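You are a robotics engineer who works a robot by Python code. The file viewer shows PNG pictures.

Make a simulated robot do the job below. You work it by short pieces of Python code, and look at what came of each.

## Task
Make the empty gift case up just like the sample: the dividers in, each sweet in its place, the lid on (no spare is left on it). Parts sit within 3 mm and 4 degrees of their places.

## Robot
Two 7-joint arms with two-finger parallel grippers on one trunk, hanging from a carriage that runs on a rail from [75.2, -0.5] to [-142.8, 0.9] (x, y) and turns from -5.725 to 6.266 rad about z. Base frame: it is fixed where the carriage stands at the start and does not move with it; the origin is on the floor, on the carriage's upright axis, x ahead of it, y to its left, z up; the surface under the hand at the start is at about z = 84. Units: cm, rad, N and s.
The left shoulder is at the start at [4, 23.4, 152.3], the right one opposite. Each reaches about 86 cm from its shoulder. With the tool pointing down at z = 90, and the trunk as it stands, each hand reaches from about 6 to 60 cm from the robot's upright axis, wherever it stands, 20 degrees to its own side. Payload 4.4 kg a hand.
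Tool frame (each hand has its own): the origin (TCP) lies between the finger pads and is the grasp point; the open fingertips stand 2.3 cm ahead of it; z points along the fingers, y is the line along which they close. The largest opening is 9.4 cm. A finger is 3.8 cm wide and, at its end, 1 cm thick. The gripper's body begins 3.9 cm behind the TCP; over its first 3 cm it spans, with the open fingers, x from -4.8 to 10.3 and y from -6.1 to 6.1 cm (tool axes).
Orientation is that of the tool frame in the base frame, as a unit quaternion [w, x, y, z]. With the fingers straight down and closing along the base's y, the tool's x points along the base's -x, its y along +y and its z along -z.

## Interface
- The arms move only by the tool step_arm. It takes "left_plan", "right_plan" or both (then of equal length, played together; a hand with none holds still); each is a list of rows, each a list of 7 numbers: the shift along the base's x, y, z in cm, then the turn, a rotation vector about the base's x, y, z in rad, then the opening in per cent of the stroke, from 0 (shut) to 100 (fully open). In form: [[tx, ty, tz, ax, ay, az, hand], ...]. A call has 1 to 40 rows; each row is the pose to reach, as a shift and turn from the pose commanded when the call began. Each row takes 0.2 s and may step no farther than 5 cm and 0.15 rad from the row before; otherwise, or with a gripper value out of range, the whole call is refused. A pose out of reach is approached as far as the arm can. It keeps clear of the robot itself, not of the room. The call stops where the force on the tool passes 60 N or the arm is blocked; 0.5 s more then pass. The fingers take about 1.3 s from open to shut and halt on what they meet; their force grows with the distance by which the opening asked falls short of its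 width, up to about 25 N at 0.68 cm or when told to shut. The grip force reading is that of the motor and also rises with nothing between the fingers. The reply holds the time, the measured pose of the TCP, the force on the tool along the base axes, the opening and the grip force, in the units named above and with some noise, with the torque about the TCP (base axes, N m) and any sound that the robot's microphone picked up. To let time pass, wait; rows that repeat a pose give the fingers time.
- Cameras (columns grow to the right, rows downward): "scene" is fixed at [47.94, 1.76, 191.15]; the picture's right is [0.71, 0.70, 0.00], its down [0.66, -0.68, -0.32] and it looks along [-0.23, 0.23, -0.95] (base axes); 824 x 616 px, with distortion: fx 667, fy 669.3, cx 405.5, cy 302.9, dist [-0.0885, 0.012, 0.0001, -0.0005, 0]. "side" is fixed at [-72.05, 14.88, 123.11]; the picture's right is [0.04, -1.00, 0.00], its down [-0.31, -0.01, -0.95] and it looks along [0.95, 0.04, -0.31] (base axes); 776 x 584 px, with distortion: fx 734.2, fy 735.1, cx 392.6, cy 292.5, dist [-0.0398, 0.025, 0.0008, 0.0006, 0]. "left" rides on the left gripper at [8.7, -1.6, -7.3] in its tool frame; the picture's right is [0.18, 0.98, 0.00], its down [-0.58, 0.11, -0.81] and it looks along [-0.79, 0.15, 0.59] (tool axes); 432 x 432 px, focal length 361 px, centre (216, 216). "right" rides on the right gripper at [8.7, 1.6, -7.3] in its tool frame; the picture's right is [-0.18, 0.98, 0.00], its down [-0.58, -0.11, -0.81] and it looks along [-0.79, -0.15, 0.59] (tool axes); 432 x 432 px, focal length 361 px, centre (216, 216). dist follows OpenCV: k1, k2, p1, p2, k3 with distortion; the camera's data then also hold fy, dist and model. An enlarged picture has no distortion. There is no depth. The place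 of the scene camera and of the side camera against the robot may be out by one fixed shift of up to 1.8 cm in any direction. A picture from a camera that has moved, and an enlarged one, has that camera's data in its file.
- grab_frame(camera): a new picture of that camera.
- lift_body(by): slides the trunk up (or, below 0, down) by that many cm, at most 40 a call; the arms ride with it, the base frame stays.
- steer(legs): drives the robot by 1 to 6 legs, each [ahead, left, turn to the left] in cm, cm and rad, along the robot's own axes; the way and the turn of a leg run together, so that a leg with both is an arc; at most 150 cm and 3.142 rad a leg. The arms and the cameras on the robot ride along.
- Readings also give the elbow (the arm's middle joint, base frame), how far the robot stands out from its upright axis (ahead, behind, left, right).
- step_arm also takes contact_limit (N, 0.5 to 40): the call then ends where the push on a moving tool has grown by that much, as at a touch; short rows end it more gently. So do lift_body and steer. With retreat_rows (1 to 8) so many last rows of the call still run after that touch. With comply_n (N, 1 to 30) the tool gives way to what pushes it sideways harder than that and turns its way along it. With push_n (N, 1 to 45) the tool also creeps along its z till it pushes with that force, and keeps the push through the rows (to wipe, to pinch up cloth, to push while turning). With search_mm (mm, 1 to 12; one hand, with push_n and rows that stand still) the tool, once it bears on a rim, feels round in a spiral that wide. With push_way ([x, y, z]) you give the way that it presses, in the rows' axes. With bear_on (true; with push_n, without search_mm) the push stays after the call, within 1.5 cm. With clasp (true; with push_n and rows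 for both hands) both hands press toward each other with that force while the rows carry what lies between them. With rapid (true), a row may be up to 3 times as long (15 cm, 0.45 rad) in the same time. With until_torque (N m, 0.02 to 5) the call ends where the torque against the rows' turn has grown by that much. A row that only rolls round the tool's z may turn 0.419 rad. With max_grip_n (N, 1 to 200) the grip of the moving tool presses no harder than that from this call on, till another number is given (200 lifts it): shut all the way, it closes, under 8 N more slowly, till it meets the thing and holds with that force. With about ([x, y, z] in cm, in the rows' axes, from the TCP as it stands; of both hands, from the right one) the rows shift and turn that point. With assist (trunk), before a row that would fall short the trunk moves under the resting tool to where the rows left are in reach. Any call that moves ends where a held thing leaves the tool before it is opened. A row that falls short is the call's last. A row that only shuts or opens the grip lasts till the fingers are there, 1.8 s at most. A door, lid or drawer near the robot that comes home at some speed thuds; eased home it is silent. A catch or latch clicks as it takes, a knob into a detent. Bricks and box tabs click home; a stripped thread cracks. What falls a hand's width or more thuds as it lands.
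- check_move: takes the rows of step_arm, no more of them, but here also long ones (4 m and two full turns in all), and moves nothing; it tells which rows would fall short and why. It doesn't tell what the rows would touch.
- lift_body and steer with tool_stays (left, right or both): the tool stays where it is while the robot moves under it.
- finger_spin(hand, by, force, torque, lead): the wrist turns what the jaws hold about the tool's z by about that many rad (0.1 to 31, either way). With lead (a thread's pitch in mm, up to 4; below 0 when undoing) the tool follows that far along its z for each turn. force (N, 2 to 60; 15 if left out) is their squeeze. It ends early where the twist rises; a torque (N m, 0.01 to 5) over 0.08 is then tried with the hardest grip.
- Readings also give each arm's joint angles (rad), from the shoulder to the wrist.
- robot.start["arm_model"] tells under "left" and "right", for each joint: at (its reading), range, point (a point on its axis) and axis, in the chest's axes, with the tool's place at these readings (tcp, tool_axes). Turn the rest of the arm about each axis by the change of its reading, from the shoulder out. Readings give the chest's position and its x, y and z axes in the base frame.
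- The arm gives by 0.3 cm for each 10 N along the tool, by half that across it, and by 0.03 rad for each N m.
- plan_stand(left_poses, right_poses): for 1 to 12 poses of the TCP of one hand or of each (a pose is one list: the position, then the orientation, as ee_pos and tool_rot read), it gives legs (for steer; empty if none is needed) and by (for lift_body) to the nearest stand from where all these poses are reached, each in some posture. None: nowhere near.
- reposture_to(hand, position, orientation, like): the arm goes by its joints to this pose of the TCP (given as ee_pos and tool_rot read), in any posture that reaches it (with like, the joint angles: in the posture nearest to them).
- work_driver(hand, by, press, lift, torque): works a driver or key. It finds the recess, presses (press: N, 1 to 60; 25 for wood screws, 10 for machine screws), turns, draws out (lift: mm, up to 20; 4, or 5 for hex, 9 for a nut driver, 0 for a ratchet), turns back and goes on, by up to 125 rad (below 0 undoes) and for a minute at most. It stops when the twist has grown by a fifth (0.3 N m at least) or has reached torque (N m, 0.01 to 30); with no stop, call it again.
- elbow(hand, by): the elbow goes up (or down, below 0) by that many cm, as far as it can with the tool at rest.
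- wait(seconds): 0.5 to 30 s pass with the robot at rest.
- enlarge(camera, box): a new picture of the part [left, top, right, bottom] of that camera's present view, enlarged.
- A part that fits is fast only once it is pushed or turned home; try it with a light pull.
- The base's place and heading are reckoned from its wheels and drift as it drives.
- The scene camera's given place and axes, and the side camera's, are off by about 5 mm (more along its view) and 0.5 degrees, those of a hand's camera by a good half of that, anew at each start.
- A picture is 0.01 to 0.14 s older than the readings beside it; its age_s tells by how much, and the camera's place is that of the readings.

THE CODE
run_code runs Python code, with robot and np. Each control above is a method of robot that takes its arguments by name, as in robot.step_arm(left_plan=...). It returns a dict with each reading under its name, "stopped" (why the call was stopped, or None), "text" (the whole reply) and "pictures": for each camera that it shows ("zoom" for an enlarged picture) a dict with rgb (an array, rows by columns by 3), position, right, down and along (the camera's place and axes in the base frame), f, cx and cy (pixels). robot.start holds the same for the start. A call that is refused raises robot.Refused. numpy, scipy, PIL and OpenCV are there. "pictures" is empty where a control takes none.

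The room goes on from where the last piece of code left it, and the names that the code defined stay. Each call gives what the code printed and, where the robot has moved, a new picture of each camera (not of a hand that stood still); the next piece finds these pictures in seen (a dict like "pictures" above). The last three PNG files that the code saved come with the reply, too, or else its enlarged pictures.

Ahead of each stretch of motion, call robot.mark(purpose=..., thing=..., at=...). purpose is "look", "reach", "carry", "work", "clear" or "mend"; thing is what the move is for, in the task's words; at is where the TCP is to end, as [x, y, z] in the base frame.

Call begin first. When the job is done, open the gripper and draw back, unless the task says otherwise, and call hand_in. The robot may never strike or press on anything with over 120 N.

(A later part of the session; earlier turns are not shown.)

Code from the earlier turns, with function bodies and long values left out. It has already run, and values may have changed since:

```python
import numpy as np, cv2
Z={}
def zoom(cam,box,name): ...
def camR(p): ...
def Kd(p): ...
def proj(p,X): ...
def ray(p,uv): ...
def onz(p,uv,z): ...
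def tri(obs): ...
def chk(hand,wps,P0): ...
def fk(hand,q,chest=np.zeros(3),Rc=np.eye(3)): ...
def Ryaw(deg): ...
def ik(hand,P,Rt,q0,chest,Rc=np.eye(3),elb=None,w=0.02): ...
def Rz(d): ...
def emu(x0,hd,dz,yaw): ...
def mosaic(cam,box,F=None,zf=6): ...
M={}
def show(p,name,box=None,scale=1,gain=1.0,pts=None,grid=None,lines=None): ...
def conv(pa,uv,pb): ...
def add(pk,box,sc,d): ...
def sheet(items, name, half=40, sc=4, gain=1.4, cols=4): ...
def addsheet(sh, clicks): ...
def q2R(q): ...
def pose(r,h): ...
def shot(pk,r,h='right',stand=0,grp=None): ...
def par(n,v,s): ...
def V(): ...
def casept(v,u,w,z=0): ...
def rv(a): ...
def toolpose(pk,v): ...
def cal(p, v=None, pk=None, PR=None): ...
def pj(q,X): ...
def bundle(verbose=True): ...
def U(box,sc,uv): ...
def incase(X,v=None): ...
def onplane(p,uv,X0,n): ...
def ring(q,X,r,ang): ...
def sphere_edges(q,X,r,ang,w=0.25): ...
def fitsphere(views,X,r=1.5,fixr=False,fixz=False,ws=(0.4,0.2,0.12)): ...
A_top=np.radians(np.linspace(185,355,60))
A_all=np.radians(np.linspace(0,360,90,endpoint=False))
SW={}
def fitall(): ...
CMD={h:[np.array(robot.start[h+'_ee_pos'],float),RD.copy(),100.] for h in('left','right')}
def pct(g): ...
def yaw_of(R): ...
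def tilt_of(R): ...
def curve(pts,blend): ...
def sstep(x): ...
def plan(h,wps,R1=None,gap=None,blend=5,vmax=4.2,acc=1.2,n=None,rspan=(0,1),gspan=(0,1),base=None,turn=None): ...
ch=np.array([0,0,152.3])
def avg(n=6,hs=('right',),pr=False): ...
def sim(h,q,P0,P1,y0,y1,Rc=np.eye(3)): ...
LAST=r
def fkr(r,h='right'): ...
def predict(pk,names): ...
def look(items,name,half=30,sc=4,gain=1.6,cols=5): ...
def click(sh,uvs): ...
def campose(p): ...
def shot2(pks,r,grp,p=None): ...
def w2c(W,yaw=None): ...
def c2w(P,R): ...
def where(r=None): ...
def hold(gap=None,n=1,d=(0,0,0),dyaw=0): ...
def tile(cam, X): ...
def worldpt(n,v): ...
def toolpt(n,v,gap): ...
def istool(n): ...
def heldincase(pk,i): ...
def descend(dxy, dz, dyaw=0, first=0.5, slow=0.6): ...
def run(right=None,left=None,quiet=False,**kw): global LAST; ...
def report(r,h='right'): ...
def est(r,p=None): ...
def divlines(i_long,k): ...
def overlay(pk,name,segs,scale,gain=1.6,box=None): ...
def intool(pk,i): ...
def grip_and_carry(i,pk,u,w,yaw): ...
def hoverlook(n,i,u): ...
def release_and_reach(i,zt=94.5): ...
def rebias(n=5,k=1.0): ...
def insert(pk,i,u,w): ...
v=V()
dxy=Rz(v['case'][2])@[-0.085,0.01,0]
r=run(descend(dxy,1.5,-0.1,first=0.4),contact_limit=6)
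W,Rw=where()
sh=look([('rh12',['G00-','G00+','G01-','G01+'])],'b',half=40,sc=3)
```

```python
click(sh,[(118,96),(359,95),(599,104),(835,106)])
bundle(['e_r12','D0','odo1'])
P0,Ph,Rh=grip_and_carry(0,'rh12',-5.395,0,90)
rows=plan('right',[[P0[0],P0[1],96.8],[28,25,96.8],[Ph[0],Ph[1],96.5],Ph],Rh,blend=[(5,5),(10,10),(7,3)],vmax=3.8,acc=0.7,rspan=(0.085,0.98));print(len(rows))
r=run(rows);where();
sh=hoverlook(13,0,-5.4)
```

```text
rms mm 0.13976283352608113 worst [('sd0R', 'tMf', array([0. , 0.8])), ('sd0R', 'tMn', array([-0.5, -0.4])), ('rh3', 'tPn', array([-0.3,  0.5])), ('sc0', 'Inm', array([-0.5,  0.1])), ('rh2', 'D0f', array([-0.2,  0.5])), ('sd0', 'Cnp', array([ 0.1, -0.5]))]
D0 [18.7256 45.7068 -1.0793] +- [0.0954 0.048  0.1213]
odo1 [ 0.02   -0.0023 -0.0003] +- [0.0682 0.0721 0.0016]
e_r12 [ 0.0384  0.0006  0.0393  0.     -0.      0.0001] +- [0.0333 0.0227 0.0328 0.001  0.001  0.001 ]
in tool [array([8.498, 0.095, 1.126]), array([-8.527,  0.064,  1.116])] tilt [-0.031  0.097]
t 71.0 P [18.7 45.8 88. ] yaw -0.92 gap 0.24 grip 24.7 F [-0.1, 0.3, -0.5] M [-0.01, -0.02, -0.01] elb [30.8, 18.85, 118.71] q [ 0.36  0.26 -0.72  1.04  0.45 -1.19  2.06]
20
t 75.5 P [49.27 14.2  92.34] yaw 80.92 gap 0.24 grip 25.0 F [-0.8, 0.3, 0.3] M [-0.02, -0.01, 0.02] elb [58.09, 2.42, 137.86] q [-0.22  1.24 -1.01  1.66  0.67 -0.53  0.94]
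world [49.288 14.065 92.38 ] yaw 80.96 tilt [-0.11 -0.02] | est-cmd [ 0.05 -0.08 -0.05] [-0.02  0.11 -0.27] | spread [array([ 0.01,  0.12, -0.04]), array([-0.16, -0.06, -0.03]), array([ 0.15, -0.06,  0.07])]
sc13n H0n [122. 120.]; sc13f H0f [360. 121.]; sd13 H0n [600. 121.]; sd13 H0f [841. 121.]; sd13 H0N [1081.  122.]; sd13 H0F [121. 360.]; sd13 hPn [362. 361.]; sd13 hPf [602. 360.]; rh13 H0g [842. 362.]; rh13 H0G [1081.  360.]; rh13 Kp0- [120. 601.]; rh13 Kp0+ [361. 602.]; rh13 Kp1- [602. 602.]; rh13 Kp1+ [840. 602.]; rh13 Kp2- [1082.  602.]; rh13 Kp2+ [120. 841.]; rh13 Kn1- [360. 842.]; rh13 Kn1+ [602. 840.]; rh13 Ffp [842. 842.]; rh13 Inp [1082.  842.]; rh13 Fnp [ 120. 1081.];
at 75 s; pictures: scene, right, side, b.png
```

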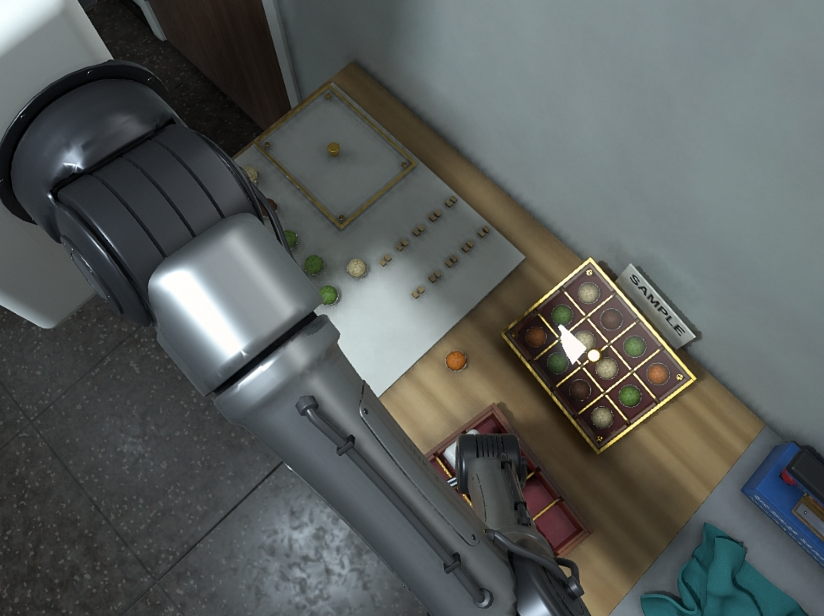

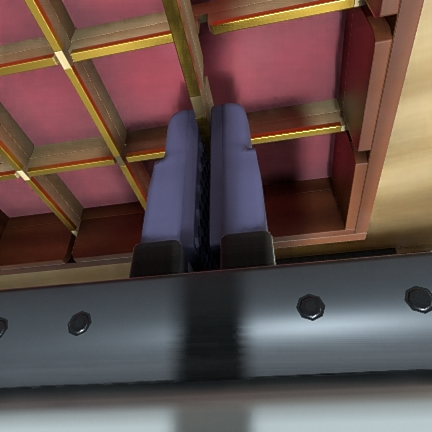

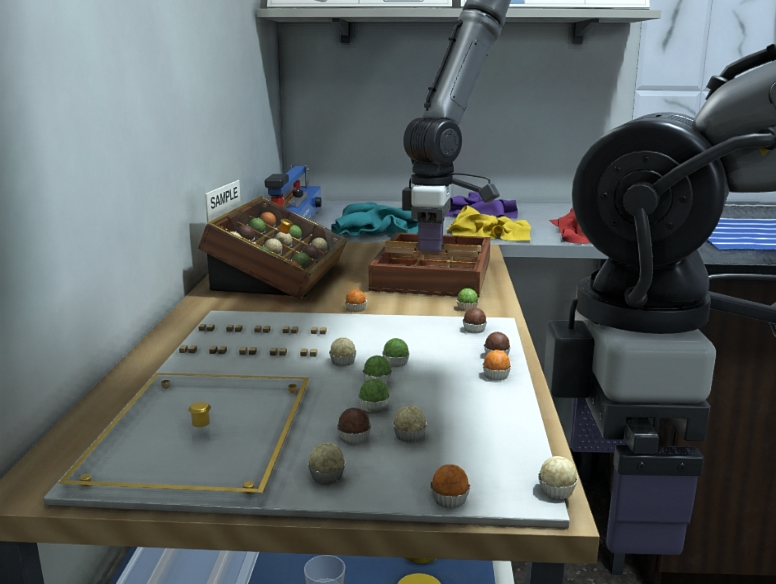

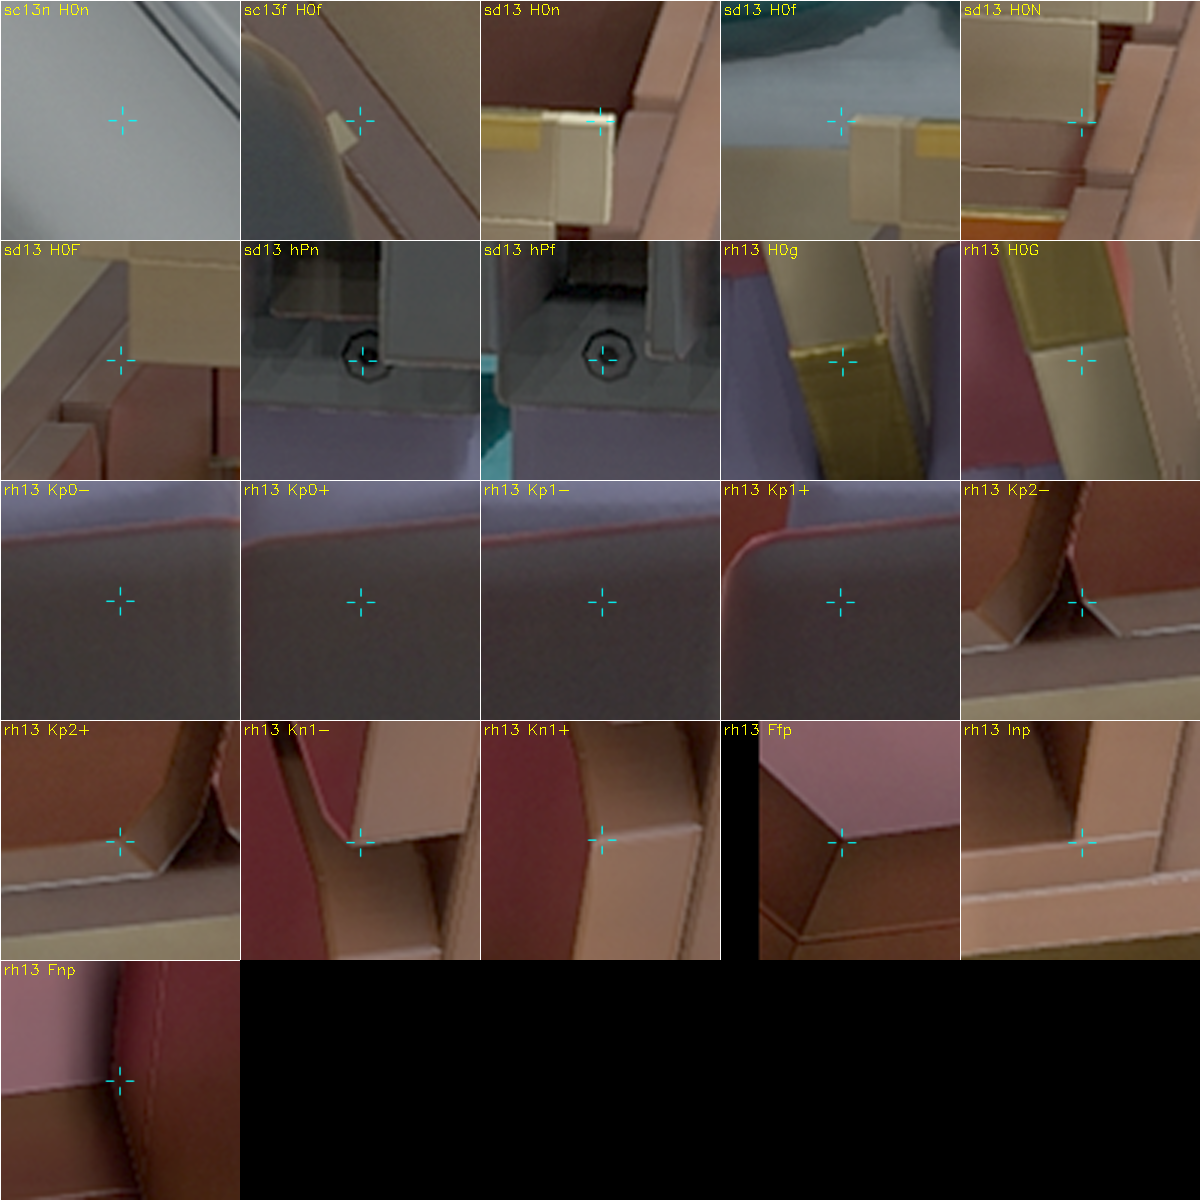

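```python
click(sh,[(347,126),(615,115),(850,117),(368,356),(609,355),(838,346),(1079,346),(1084,601),(121,840),(354,844),(593,839),(842,838),(1074,841),(109,1083)])
bundle(['e_r13','held0','case'])
E=heldincase('rh13',0);mid=(E[0]+E[1])/2;dd=E[1]-E[0];ang=(np.degrees(np.arctan2(dd[1],dd[0]))+45)%90-45
v=V();off=np.array([-5.41-mid[0],-mid[1],0]);print(off,ang)
assert np.linalg.norm(off)<0.35
dxy=Rz(v['case'][2])@off*0.85;dz=mid[2]+1.83+0.2
robot.mark(purpose='carry',thing='short divider',at=(CMD['right'][0]+dxy-[0,0,dz-0.2]).tolist())
r=run(descend(dxy,dz,-ang*0.6),contact_limit=6);W,Rw=where();print('tcp in case',incase(W),'divider top',incase(W)[2]-v['held0'][2])
```

```text
rms mm 0.1372797763856348 worst [('sd0R', 'tMf', array([0. , 0.7])), ('sd0R', 'tMn', array([-0.5, -0.4])), ('rh3', 'tPn', array([-0.3,  0.5])), ('rh2', 'D0f', array([-0.2,  0.5])), ('sc0', 'Inm', array([-0.5,  0.1])), ('sd0', 'Cnp', array([ 0.1, -0.5]))]
case [54.5815 13.342  -8.7646 88.7   ] +- [0.0664 0.0365 0.092  0.0313]
held0 [ 0.052   0.0025  1.1091 -0.0001  0.0003] +- [0.0192 0.0114 0.0301 0.0009 0.002 ]
e_r13 [-0.0207 -0.041   0.0399  0.0001  0.0001  0.0006] +- [0.0225 0.0204 0.0194 0.0009 0.0008 0.0009]
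ends in case [-5.397 -8.709  2.619] [-5.327  8.321  2.603] mid [-5.362 -0.194  2.611] tcp [-5.357 -0.141  3.72 ]
[-0.048  0.194  0.   ] -0.23763972138311829
t 78.6 P [49.2  14.38 87.92] yaw 81.40 gap 0.24 grip 25.0 F [0.2, -0.5, 0.1] M [0.04, -0.02, 0.01] elb [56.11, 2.73, 133.74] q [-0.16  1.13 -1.04  1.49  0.72 -0.49  0.83]
  >> ["stopped in row 12 (right hand): the force on the tool changed by as much as was asked; the commanded pose now lies on the row's line, as far along as the tool got"]
world [49.231 14.25  87.899] yaw 81.47 tilt [-0.18 -0.01] | est-cmd [ 0.01 -0.06 -0.01] [-0.01  0.18  0.09] | spread [array([-0.01,  0.11,  0.02]), array([-0.13, -0.05,  0.  ]), array([ 0.14, -0.06, -0.02])]
tcp in case [-5.426  0.082 -0.801] divider top -1.9102677194895663
at 79 s; pictures: scene, right, side
```

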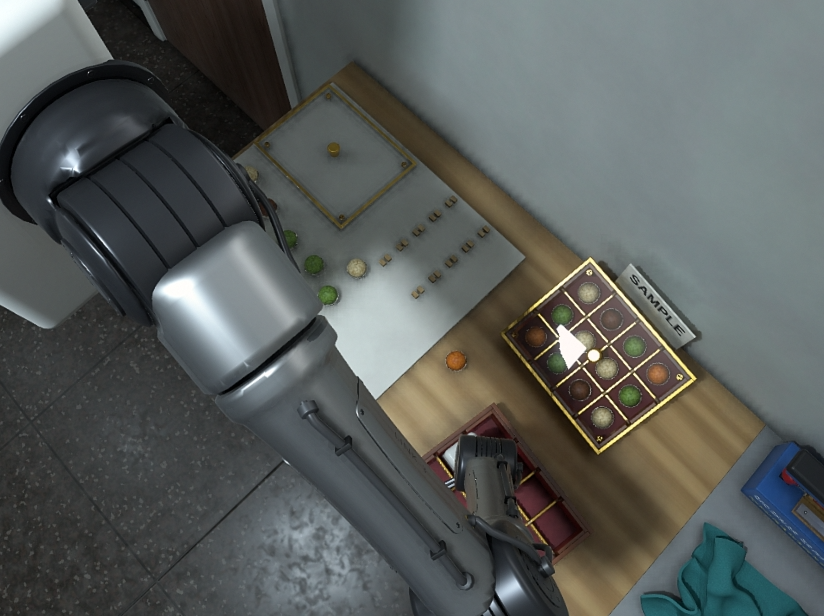

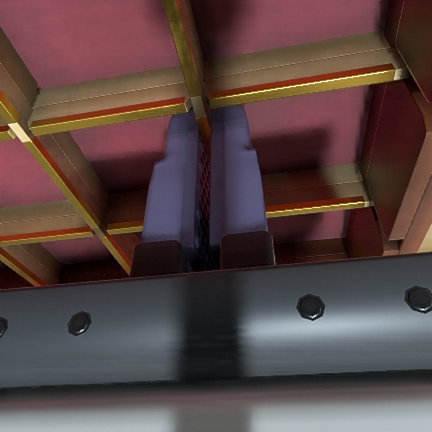

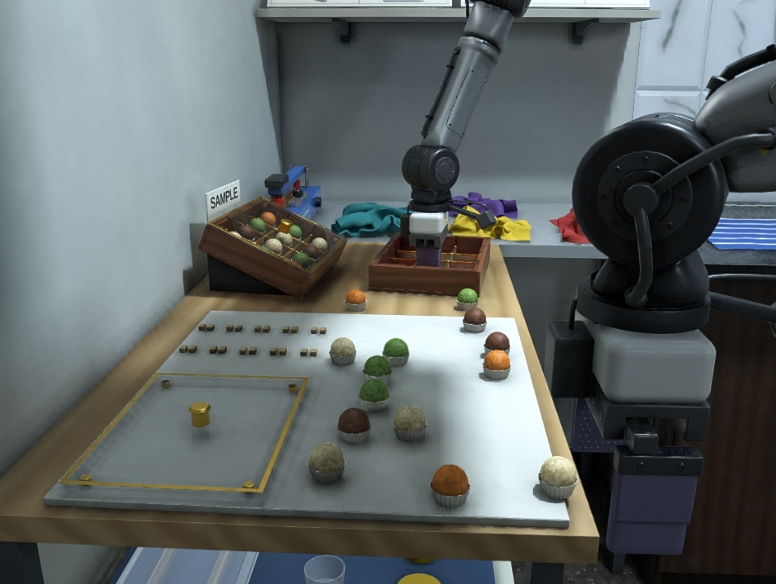

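```python
v=V();sc=cal(M['sc0']);sd=cal(M['sd0'])
zb=v['dz'][0]-2.0;print('board',zb,'case floor',v['case'][3]-v['cdim'][4])
A_sc=np.radians(np.linspace(150,300,50))
for k in SW:
    X,r_,ok=fitsphere([(sc,A_all),(sd,A_top)],SW[k]+[-0.2,0,0.05],1.55,fixr=True,ws=(0.25,0.1,0.06));SW[k]=X
    u=pj(sd,X+[0,0,0.6]).astype(int);c=M['sd0']['rgb'][u[1]-18:u[1]+18,u[0]-25:u[0]+25].reshape(-1,3).mean(0)
    print(k,X,round(ok,2),(c/c.sum()).round(3),c.round())
# sample frame from its lid's corners
cs=[((128,231),(541,423)),((404,566),(714,266)),((680,357),(328,72))]
P3=[tri([(sc,conv(Z['sample_scene'],a,M['sc0'])),(sd,conv(Z['sample_side'],b,M['sd0']))]) for a,b in cs];print(P3)
A,B,C=[p[0] for p in P3];eu=(B-A)/np.linalg.norm(B-A);ew=(C-B)/np.linalg.norm(C-B);en=np.cross(eu,ew);O=(A+C)/2;print(np.linalg.norm(B-A),np.linalg.norm(C-B),eu,ew,eu@ew)
for nm,uv in [('w',(374,119)),('b',(437,191)),('g',(503,266)),('o',(571,342)),('g',(300,179)),('w',(426,326)),('g',(490,403)),('o',(228,239)),('b',(350,385)),('w',(414,461))]:
    X=onplane(sc,conv(Z['sample_scene'],uv,M['sc0']),O-en*2.5,en)-O;print(nm,round(X@eu,2),round(X@ew,2))
show(M['sd4'],'a',[300,180,480,440],4,1.8)
show(M['sd0'],'b',[1040,170,1940,800],1.3,1.4);
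```

```text
board 84.93531656165757 case floor 84.84007066131554
w1 [-15.476   2.893  86.655] 0.65 [0.361 0.359 0.281] [103. 102.  80.]
w2 [-14.034  23.803  86.646] 0.75 [0.358 0.358 0.284] [97. 97. 77.]
w3 [-6.098 16.33  86.628] 0.71 [0.362 0.359 0.279] [106. 105.  81.]
w4 [12.427 25.172 86.546] 0.69 [0.355 0.355 0.289] [177. 177. 144.]
o1 [-17.294  12.581  86.674] 0.81 [0.52  0.325 0.155] [92. 57. 27.]
o2 [ 9.17   6.166 86.598] 0.85 [0.492 0.33  0.178] [183. 123.  66.]
o3 [35.136 25.637 85.644] 0.73 [0.5   0.325 0.175] [171. 111.  60.]
b1 [-6.861 21.956 86.596] 0.81 [0.438 0.312 0.249] [51. 36. 29.]
b2 [15.34   5.501 86.549] 0.68 [0.411 0.315 0.274] [97. 74. 65.]
b3 [24.702  7.823 86.513] 0.77 [0.415 0.315 0.27 ] [99. 75. 64.]
g1 [ 0.217 20.419 86.582] 0.79 [0.321 0.447 0.232] [53. 74. 39.]
g2 [ 6.835 20.464 86.57 ] 0.7 [0.313 0.437 0.25 ] [ 83. 116.  66.]
g3 [12.507 18.459 86.556] 0.69 [0.316 0.436 0.248] [ 97. 133.  76.]
g4 [36.396  8.211 85.74 ] 0.75 [0.316 0.435 0.249] [103. 141.  81.]
[(array([37.408, 33.088, 88.965]), [0.13657502692769496, 0.1365750269277095]), (array([60.989, 29.532, 88.958]), [0.010545901966804475, 0.010545901966818092]), (array([63.323, 46.005, 96.566]), [0.04844506109994811, 0.04844506109993609])]
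23.847779413815392 18.29469510960486 [ 0.989 -0.149 -0.   ] [0.128 0.9   0.416] -0.00830641094259018
w -8.09 5.45
b -2.75 5.4
g 2.68 5.37
o 8.07 5.38
g -8.11 0.08
w 2.68 0.01
g 8.05 -0.1
o -8.06 -5.34
b 2.68 -5.39
w 8.07 -5.4
at 79 s; pictures: a.png, b.png
```

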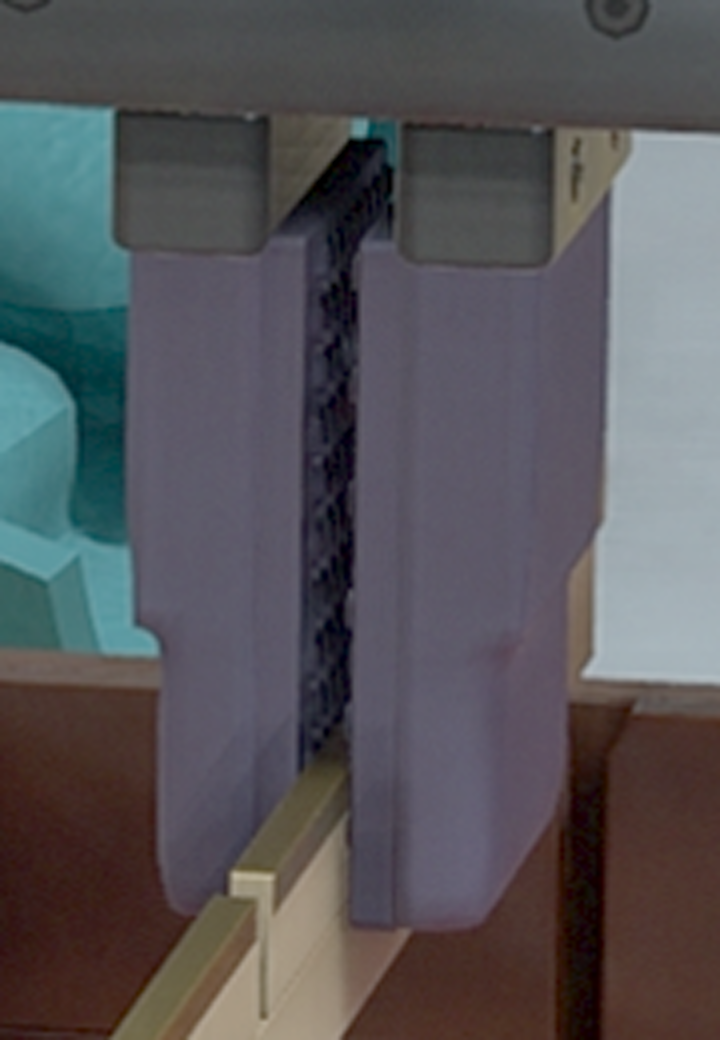

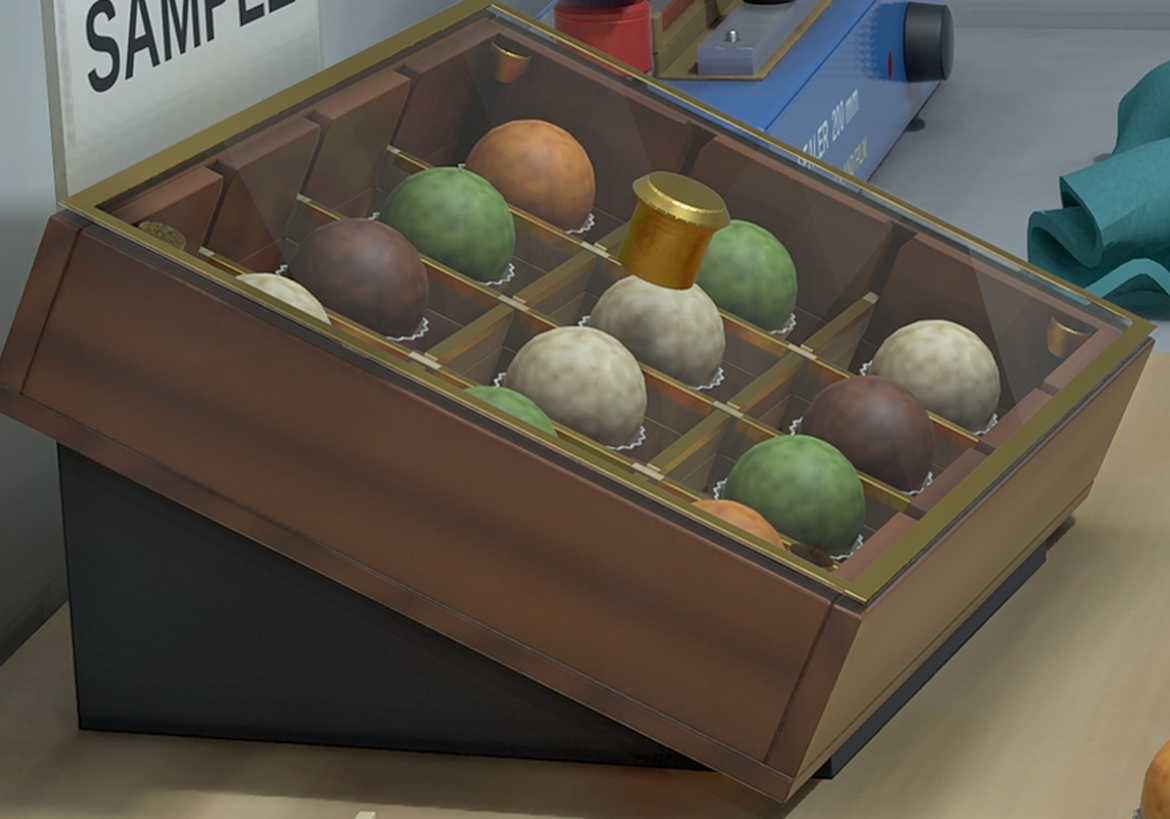

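```python
SEQ=[('b3',-1,2,90),('b2',1,1,90),('w4',0,2,90),('w3',0,1,90),('g2',1,2,90),('g1',-1,1,90),('o3',1,3,90),('o2',-1,0,90),('w2',1,0,90),('w1',-1,3,90),('g4',0,3,0),('g3',0,0,0)]
PAT={1:'wbgo',0:'gwwg',-1:'ogbw'}
assert all(PAT[r_][c]==k[0] for k,r_,c,y in SEQ) and len({(r_,c) for k,r_,c,y in SEQ})==12
PITCH=5.395
def cell(r_,c,z=0): return casept(V(),(c-1.5)*PITCH,r_*PITCH,z)
q=np.array(LAST['right_joint angles']);P=CMD['right'][0].copy();y0=81.2
def simto(P1,y1):
    global q,P,y0
    for A,B,ya,yb in[(P,P+[0,0,6],y0,y0),(P+[0,0,6],P1+[0,0,6],y0,y1),(P1+[0,0,6],P1,y1,y1)]:
        q,e,el=sim('right',q,A,B,ya,yb,Rz(90))
    P=P1;y0=y1;return q.round(2),round(e,2),el.round(0)
for k,r_,c,y in SEQ:
    print(k,*simto(SW[k]+[0,0,2.15],y-8.8),'|',*simto(cell(r_,c,0.5),y-8.8))
```

```text
b3 [-0.32  0.79 -1.02  1.84  0.1  -1.01  1.29] 0.0 [ 48.  -3. 125.] | [-0.19  1.25 -1.21  1.41  0.77 -0.22  0.85] 0.0 [ 58.   2. 138.]
b2 [-0.32  0.59 -1.09  1.82 -0.04 -1.16  1.35] 0.0 [ 42.  -5. 121.] | [-0.08  1.14 -1.01  1.42  0.98 -0.53  0.57] 0.0 [ 56.   4. 134.]
w4 [ 0.09  0.46 -1.08  1.61  0.31 -1.26  1.17] 0.0 [ 38.   9. 118.] | [-0.12  1.22 -1.14  1.36  1.1  -0.32  0.49] 0.0 [ 58.   3. 137.]
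w3 [-0.01  0.06 -1.2   1.43  0.02 -1.36  1.35] 0.0 [ 23.   5. 115.] | [-0.16  1.19 -1.07  1.49  0.79 -0.44  0.79] 0.0 [ 57.   3. 136.]
g2 [ 0.03  0.36 -1.14  1.62  0.18 -1.31  1.27] 0.0 [ 34.   6. 116.] | [-0.06  1.17 -1.04  1.28  1.26 -0.45  0.28] 0.0 [ 57.   5. 135.]
g1 [ 0.05  0.21 -1.16  1.52  0.13 -1.35  1.29] 0.0 [ 28.   7. 115.] | [-0.24  1.21 -1.12  1.54  0.53 -0.37  1.07] 0.0 [ 58.   2. 137.]
o3 [ 0.09  0.88 -1.06  1.56  0.62 -0.88  0.94] 0.0 [ 51.   8. 127.] | [-0.04  1.16 -1.05  1.1   1.61 -0.44 -0.12] 0.0 [ 57.   5. 135.]
o2 [-0.3   0.44 -1.11  1.76 -0.08 -1.24  1.33] 0.0 [ 37.  -5. 118.] | [-0.32  1.15 -0.99  1.65  0.43 -0.53  1.11] 0.0 [ 56.   0. 135.]
w2 [ 0.16 -0.19 -1.16  1.07  0.08 -1.3   1.3 ] 0.0 [ 14.  11. 117.] | [-0.13  1.08 -0.91  1.53  0.79 -0.66  0.72] 0.0 [ 55.   3. 132.]
w1 [-0.23 -0.16 -1.27  1.21 -0.27 -1.3   1.49] 0.0 [ 14.  -3. 117.] | [ 0.29  1.25 -1.91  1.24  0.99  0.03  0.84] 0.0 [ 58.   7. 138.]
g4 [-0.4   0.96 -0.88  1.74  0.26 -0.75  2.72] 0.0 [ 53.  -3. 130.] | [-0.21  1.2  -0.99  1.18  1.57 -0.33  1.52] 0.0 [ 57.   2. 136.]
g3 [-0.11  0.46 -0.98  1.71  0.15 -1.27  2.72] 0.0 [ 38.   2. 118.] | [-0.29  1.1  -0.86  1.6   0.65 -0.61  2.42] 0.0 [ 56.   1. 133.]
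at 79 s; pictures: none, as the robot has not moved
```

```python
for ze in (126,121):
    q=np.array(LAST['right_joint angles']);P=CMD['right'][0].copy();y0=81.2
    for z in np.linspace(133.7,ze,10): q,e,pts=ik('right',P,Ryaw(y0),q,ch,Rz(90),elb=lambda E:0.5*(E[2]-z),w=0.05)
    print('start',q.round(2),pts[3])
    for k,r_,c,y in SEQ:
        print(k,*simto(SW[k]+[0,0,2.15],y-8.8),'|',*simto(cell(r_,c,0.5),y-8.8))
    print('lid',simto(np.array([-6.6,37.8,89]),-1.2))
```

```text
start [-0.59  0.66 -0.02  1.5   0.68 -0.91  0.12] [ 46.448  -9.801 126.   ]
b3 [-0.73  0.29 -0.23  1.84  0.06 -1.07  0.49] 0.0 [ 33. -18. 123.] | [-0.75  0.78  0.03  1.41  0.92 -0.74 -0.05] 0.0 [ 50. -12. 131.]
b2 [-0.76  0.1  -0.32  1.82 -0.17 -1.08  0.54] 0.0 [ 26. -19. 123.] | [-0.47  0.65  0.07  1.42  0.73 -1.02 -0.02] 0.0 [ 46.  -7. 124.]
w4 [-0.26  0.09 -0.42  1.61 -0.02 -1.34  0.59] 0.0 [ 26.  -3. 115.] | [-0.6   0.69  0.14  1.36  0.86 -0.91 -0.15] 0.0 [ 48. -10. 127.]
w3 [-0.39 -0.26 -0.56  1.43 -0.44 -1.24  0.77] 0.0 [ 12.  -7. 118.] | [-0.61  0.61  0.14  1.49  0.71 -0.98 -0.04] 0.0 [ 45. -11. 126.]
g2 [-0.37 -0.05 -0.43  1.62 -0.2  -1.3   0.59] 0.0 [ 20.  -7. 116.] | [-0.44  0.63  0.19  1.28  0.78 -1.03 -0.23] 0.0 [ 46.  -6. 124.]
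g1 [-0.34 -0.17 -0.48  1.52 -0.31 -1.29  0.66] 0.0 [ 16.  -6. 117.] | [-0.75  0.6   0.15  1.54  0.71 -0.89 -0.03] 0.0 [ 45. -15. 128.]
o3 [-0.31  0.4  -0.13  1.56  0.36 -1.21  0.27] 0.0 [ 38.  -4. 118.] | [-0.39  0.71  0.18  1.1   0.92 -0.98 -0.37] 0.0 [ 48.  -4. 125.]
o2 [-0.75 -0.08 -0.33  1.76 -0.32 -1.08  0.5 ] 0.0 [ 19. -19. 123.] | [-0.74  0.51  0.12  1.65  0.57 -0.96  0.07] 0.0 [ 42. -16. 126.]
w2 [-0.09 -0.38 -0.64  1.07 -0.38 -1.25  0.93] 0.0 [  8.   3. 118.] | [-0.47  0.56  0.05  1.53  0.6  -1.09  0.08] 0.0 [ 44.  -8. 123.]
w1 [-0.57 -0.38 -0.71  1.21 -0.73 -1.08  1.06] 0.0 [  8. -12. 122.] | [-0.71  0.91 -0.09  1.24  1.19 -0.61 -0.2 ] 0.0 [ 53.  -9. 133.]
g4 [-0.72  0.15  0.22  1.74  0.29 -1.07  1.5 ] 0.0 [ 30. -18. 122.] | [-0.49  0.56  0.43  1.18  0.8  -1.05  1.07] 0.0 [ 44.  -8. 124.]
g3 [-0.5  -0.14 -0.17  1.71 -0.21 -1.24  1.87] 0.0 [ 18. -11. 118.] | [-0.57  0.33  0.31  1.6   0.48 -1.16  1.41] 0.0 [ 36. -12. 121.]
lid (array([ 0.16, -0.37, -0.34,  0.94, -0.31, -1.24,  2.1 ]), np.float64(0.0), array([  9.,  12., 119.]))
start [-0.54  0.36  0.32  1.5   0.53 -1.11 -0.22] [ 37.65  -11.169 121.   ]
b3 [-0.75 -0.03  0.06  1.84  0.02 -1.08  0.07] 0.0 [ 22. -19. 123.] | [-0.67  0.46  0.42  1.41  0.74 -1.01 -0.38] 0.0 [ 41. -14. 125.]
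b2 [-0.81 -0.22 -0.03  1.82 -0.2  -1.01  0.13] 0.0 [ 15. -20. 125.] | [-0.4   0.39  0.38  1.42  0.53 -1.2  -0.29] 0.0 [ 39.  -7. 120.]
w4 [-0.33 -0.15 -0.15  1.61 -0.19 -1.31  0.3 ] 0.0 [ 17.  -5. 116.] | [-0.51  0.44  0.46  1.36  0.66 -1.12 -0.41] 0.0 [ 41. -10. 122.]
w3 [-0.45 -0.36 -0.43  1.43 -0.54 -1.18  0.64] 0.0 [  9.  -9. 120.] | [-0.58  0.47  0.29  1.49  0.63 -1.08 -0.18] 0.0 [ 41. -12. 123.]
g2 [-0.42 -0.16 -0.3   1.62 -0.28 -1.27  0.45] 0.0 [ 16.  -8. 117.] | [-0.4   0.52  0.34  1.28  0.68 -1.12 -0.33] 0.0 [ 43.  -6. 122.]
g1 [-0.39 -0.27 -0.36  1.52 -0.39 -1.25  0.53] 0.0 [ 12.  -7. 118.] | [-0.71  0.46  0.3   1.54  0.66 -0.99 -0.18] 0.0 [ 41. -15. 125.]
o3 [-0.32  0.29  0.01  1.56  0.29 -1.25  0.15] 0.0 [ 34.  -4. 117.] | [-0.36  0.62  0.33  1.1   0.8  -1.06 -0.45] 0.0 [ 46.  -4. 123.]
o2 [-0.78 -0.21 -0.21  1.76 -0.34 -1.03  0.34] 0.0 [ 15. -20. 124.] | [-0.71  0.38  0.25  1.65  0.53 -1.04 -0.08] 0.0 [ 38. -16. 124.]
w2 [-0.09 -0.38 -0.64  1.07 -0.38 -1.25  0.93] 0.0 [  8.   3. 118.] | [-0.47  0.56  0.05  1.53  0.6  -1.09  0.08] 0.0 [ 44.  -8. 123.]
w1 [-0.57 -0.38 -0.71  1.21 -0.73 -1.08  1.06] 0.0 [  8. -12. 122.] | [-0.71  0.91 -0.09  1.24  1.19 -0.61 -0.2 ] 0.0 [ 53.  -9. 133.]
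g4 [-0.72  0.15  0.22  1.74  0.29 -1.07  1.5 ] 0.0 [ 30. -18. 122.] | [-0.49  0.56  0.43  1.18  0.8  -1.05  1.07] 0.0 [ 44.  -8. 124.]
g3 [-0.5  -0.14 -0.17  1.71 -0.21 -1.24  1.87] 0.0 [ 18. -11. 118.] | [-0.57  0.33  0.31  1.6   0.48 -1.16  1.41] 0.0 [ 36. -12. 121.]
lid (array([ 0.16, -0.37, -0.34,  0.94, -0.31, -1.24,  2.1 ]), np.float64(0.0), array([  9.,  12., 119.]))
at 79 s; pictures: none, as the robot has not moved
```

```python
P0=CMD['right'][0]
robot.mark(purpose='clear',thing='divider',at=P0.tolist())
r=run(hold(2.6),quiet=True)
zb=84.92
def sweet_pose(k,yaw):
    X=SW[k].copy();X[2]=86.58 if k not in('o3','g4') else 85.66
    return w2c(X+[0,0,2.13],V()['case'][2]+yaw)
Pg,Rg=sweet_pose('b3',90)
robot.mark(purpose='reach',thing='brown sweet',at=Pg.tolist())
r=robot.elbow(hand='right',by=-7);LAST=r;report(r);where();
```

```text
t 81.2 P [49.17 14.39 87.96] yaw 81.40 gap 2.63 grip 0.0 F [-0.1, -0.5, 0.3] M [-0.01, -0.01, 0.01] elb [48.46, -8.55, 127.0] q [-0.58  0.74 -0.12  1.5   0.71 -0.86  0.19]
world [49.243 14.31  87.958] yaw 81.45 tilt [-0.14  0.  ] | est-cmd [ 0.02 -0.    0.05] [0.   0.14 0.08] | spread [array([-0.05,  0.06,  0.  ]), array([-0.04,  0.04,  0.04]), array([ 0.1 , -0.1 , -0.04])]
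at 81 s; pictures: scene, right, side
```

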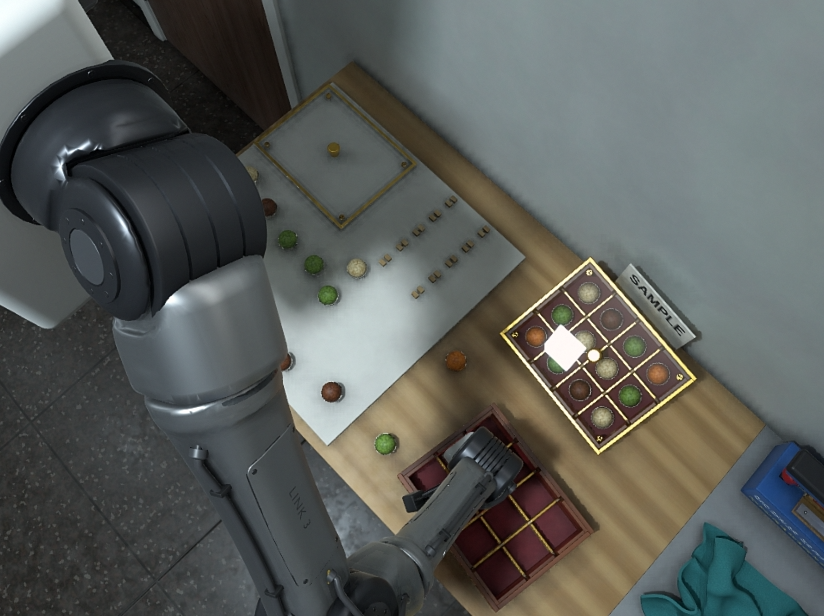

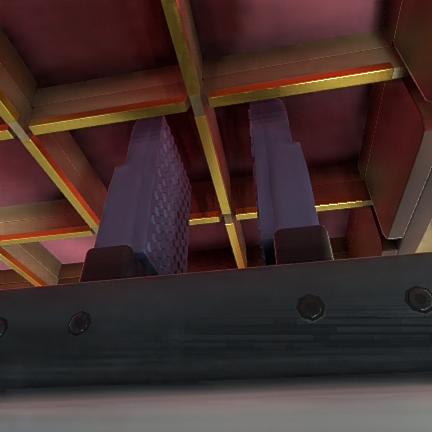

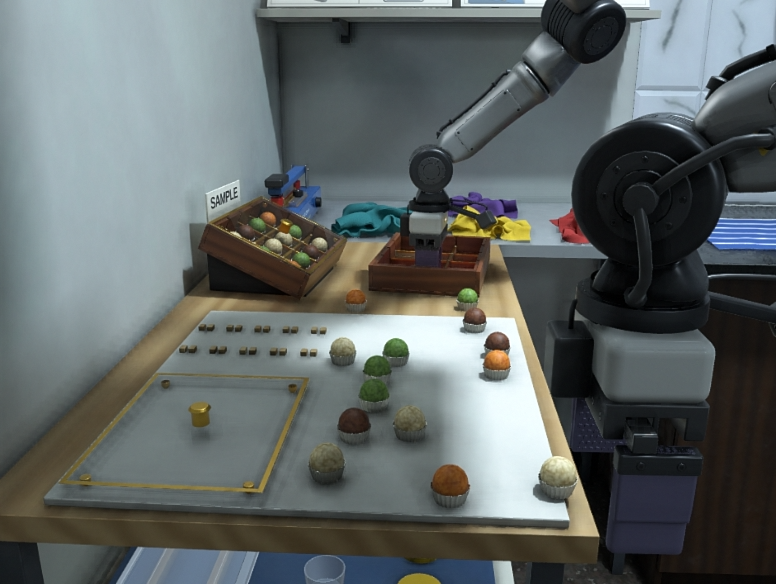

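```python
NAME={'w':'white sweet','b':'brown sweet','g':'green sweet','o':'orange sweet'}
def reach_sweet(k,yaw,gap=4.8,zt=95.0):
    Pg,Rg=sweet_pose(k,yaw);P0=CMD['right'][0]
    robot.mark(purpose='reach',thing=NAME[k[0]],at=Pg.tolist())
    wps=[[P0[0],P0[1],zt+0.5],[Pg[0],Pg[1],zt],Pg];L=curve([P0]+wps,[(3.5,6),(6,3)])[1][-1]
    rows=plan('right',wps,Rg,gap=gap,blend=[(3.5,6),(6,3)],vmax=4.4,acc=0.9,rspan=(4/L,1-3/L),gspan=(5/L,5/L+0.15))
    r=run(rows);assert not r['stopped']
    return where()
def handpic(box=(110,40,310,240)):
    t=robot.enlarge(camera='right',box=list(box))['pictures']['zoom'];t=dict(t);t['cam']='right';t['cx']-=0.5;t['cy']-=0.5
    return t
def ball_in_tool(name='a',X0=(0,0,2.13),box=(120,40,300,220),ws=(0.3,0.12,0.06)):
    t=handpic(box);q=cal(t,PR=(np.zeros(3),np.eye(3)))
    X,r_,ok=fitsphere([(q,np.radians(np.linspace(-25,205,90)))],X0,1.55,fixr=True,fixz=True,ws=ws)
    R_=ring(q,X,1.55,np.linspace(0,2*np.pi,41));show(t,name,None,1.3,1.5,lines=list(zip(R_[::2],R_[1::2])))
    print('ball in tool',X,round(ok,2));return X,t
W,Rw=reach_sweet('b3',90)
print('expected',Rw.T@(SW['b3']-W))
X,t=ball_in_tool()
M['sd14']=tile('side',W);show(M['sd14'],'b',None,1.3,1.5);
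```

```text
t 84.3 P [24.65  7.75 88.51] yaw 81.40 gap 4.83 grip 0.1 F [0.0, -0.1, -0.6] M [0.01, 0.01, 0.02] elb [35.94, -16.46, 123.3] q [-0.7   0.36 -0.31  1.83  0.07 -1.06  0.59]
world [24.706  7.74  88.646] yaw 81.46 tilt [ 0.01 -0.01] | est-cmd [ 0.   -0.08 -0.06] [-0.01 -0.01  0.23] | spread [array([-0.04, -0.  , -0.14]), array([-0.08,  0.05, -0.  ]), array([ 0.12, -0.04,  0.14])]
expected [-0.082  0.016  2.132]
ball in tool [-0.126 -0.011  2.13 ] 0.98
at 84 s; pictures: scene, right, side, a.png, b.png
```

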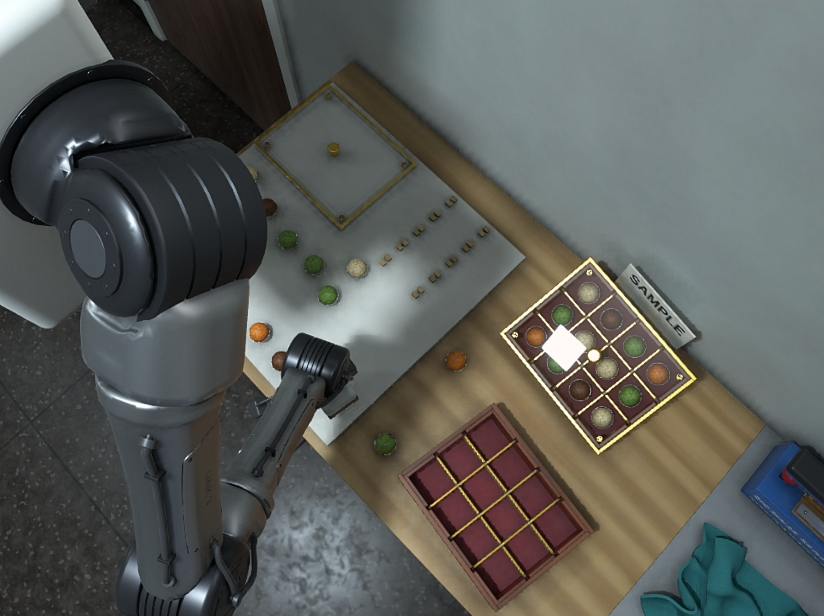

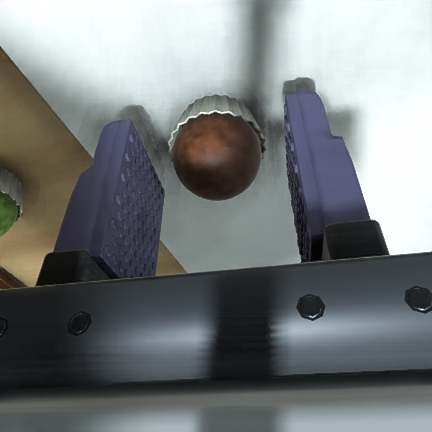

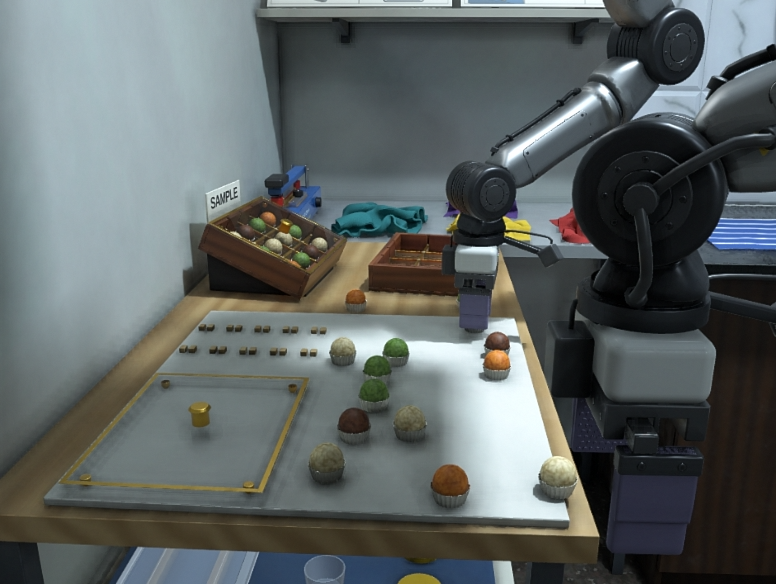

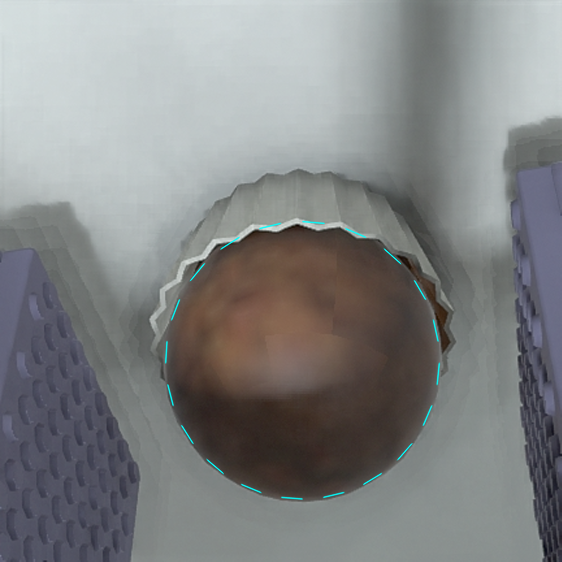

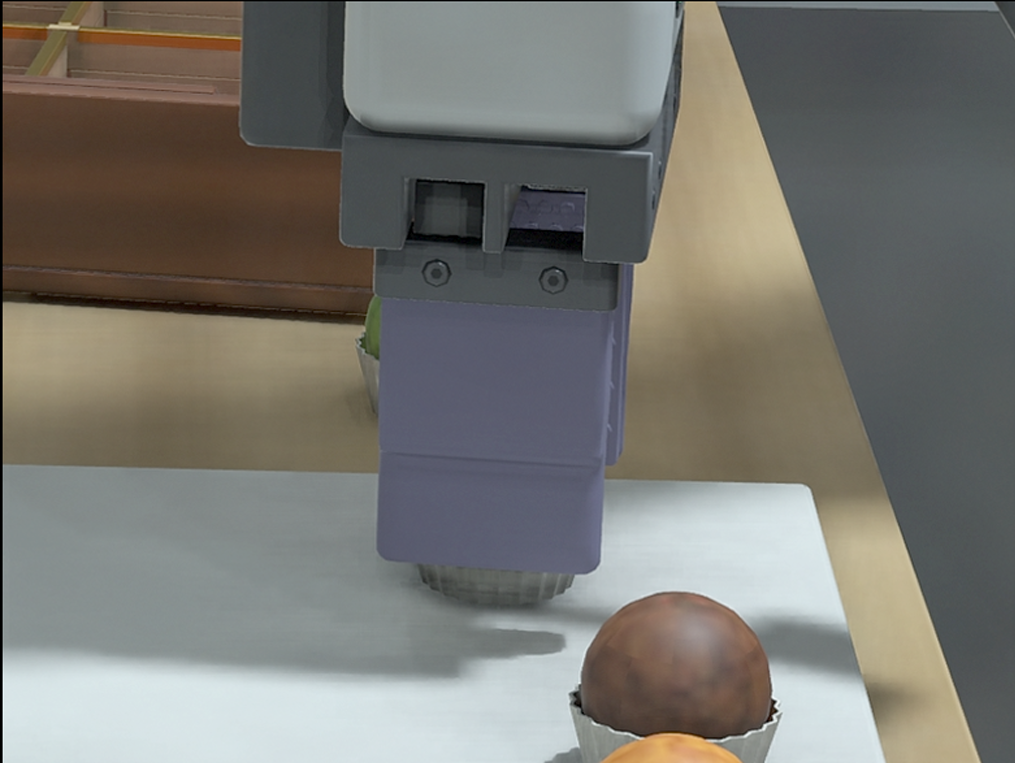

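```python
robot.mark(purpose='reach',thing='brown sweet',at=CMD['right'][0].tolist())
r=run(hold(0,1),max_grip_n=5)
X,t=ball_in_tool()
```

```text
t 86.4 P [24.69  7.79 88.5 ] yaw 81.08 gap 3.26 grip 5.4 F [0.2, -0.1, 0.5] M [-0.01, 0.01, -0.01] elb [35.94, -16.46, 123.3] q [-0.7   0.36 -0.31  1.83  0.07 -1.06  0.59]
ball in tool [-0.079 -0.018  2.13 ] 0.9
at 86 s; pictures: scene, right, side, a.png
```

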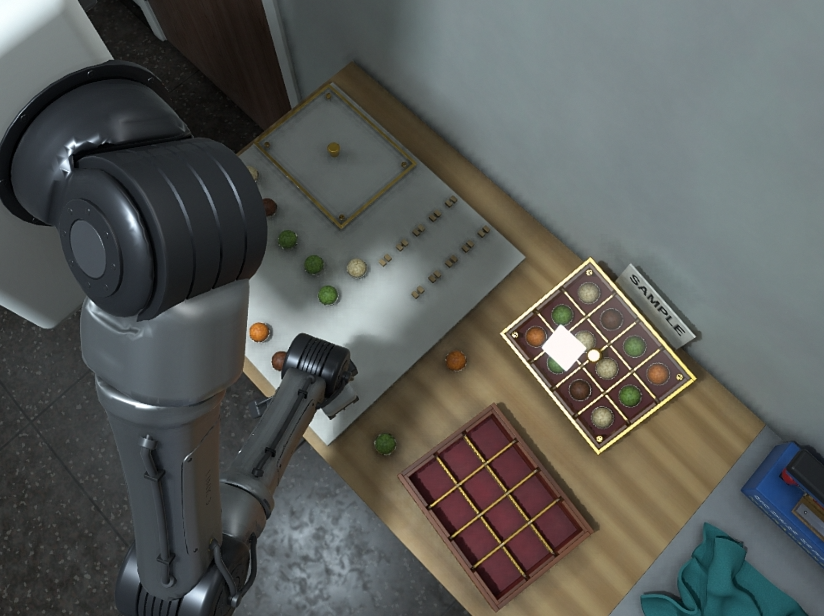

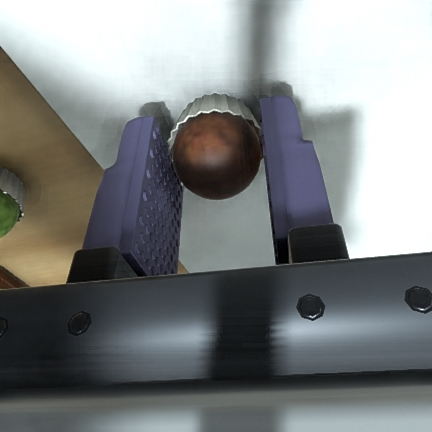

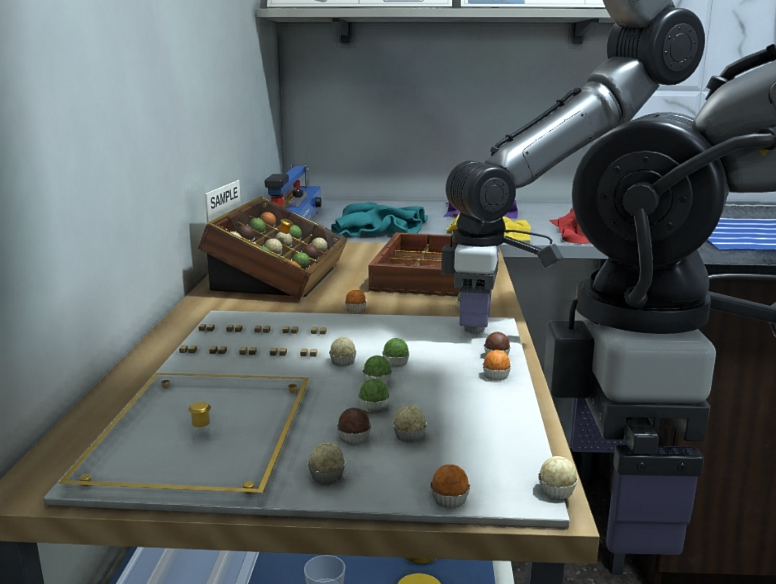

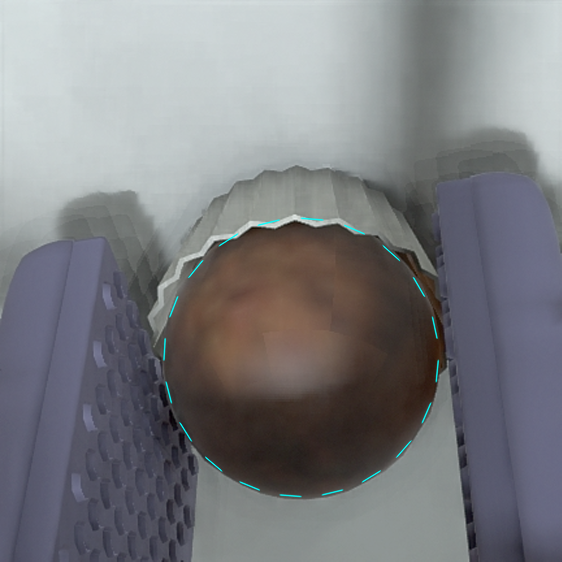

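```python
robot.mark(purpose='carry',thing='brown sweet',at=w2c(cell(-1,2,0.55)).tolist())
P0=CMD['right'][0]
r=run(plan('right',[P0+[0,0,1.2]],vmax=0.6,acc=0.3))
X,t=ball_in_tool(None)
r=robot.wait(seconds=2);print(r['right_finger_gap'],r['right_gripper_force'],r['right_wrist_force'])
X,t=ball_in_tool()
p=mosaic('right',[160,90,275,190],zf=6);show(p,'b',None,1.3,1.6);
```

```text
t 87.6 P [24.64  7.84 89.82] yaw 81.08 gap 3.29 grip 5.7 F [0.5, 0.1, -0.4] M [-0.01, -0.02, -0.01] elb [36.18, -17.37, 123.83] q [-0.72  0.37 -0.3   1.88  0.07 -1.09  0.6 ]
ball in tool [-0.082 -0.016  2.13 ] 0.94
3.29 5.4 [0.3, -0.6, 0.7]
ball in tool [-0.082 -0.016  2.13 ] 0.94
at 90 s; pictures: scene, right, side, a.png, b.png
```

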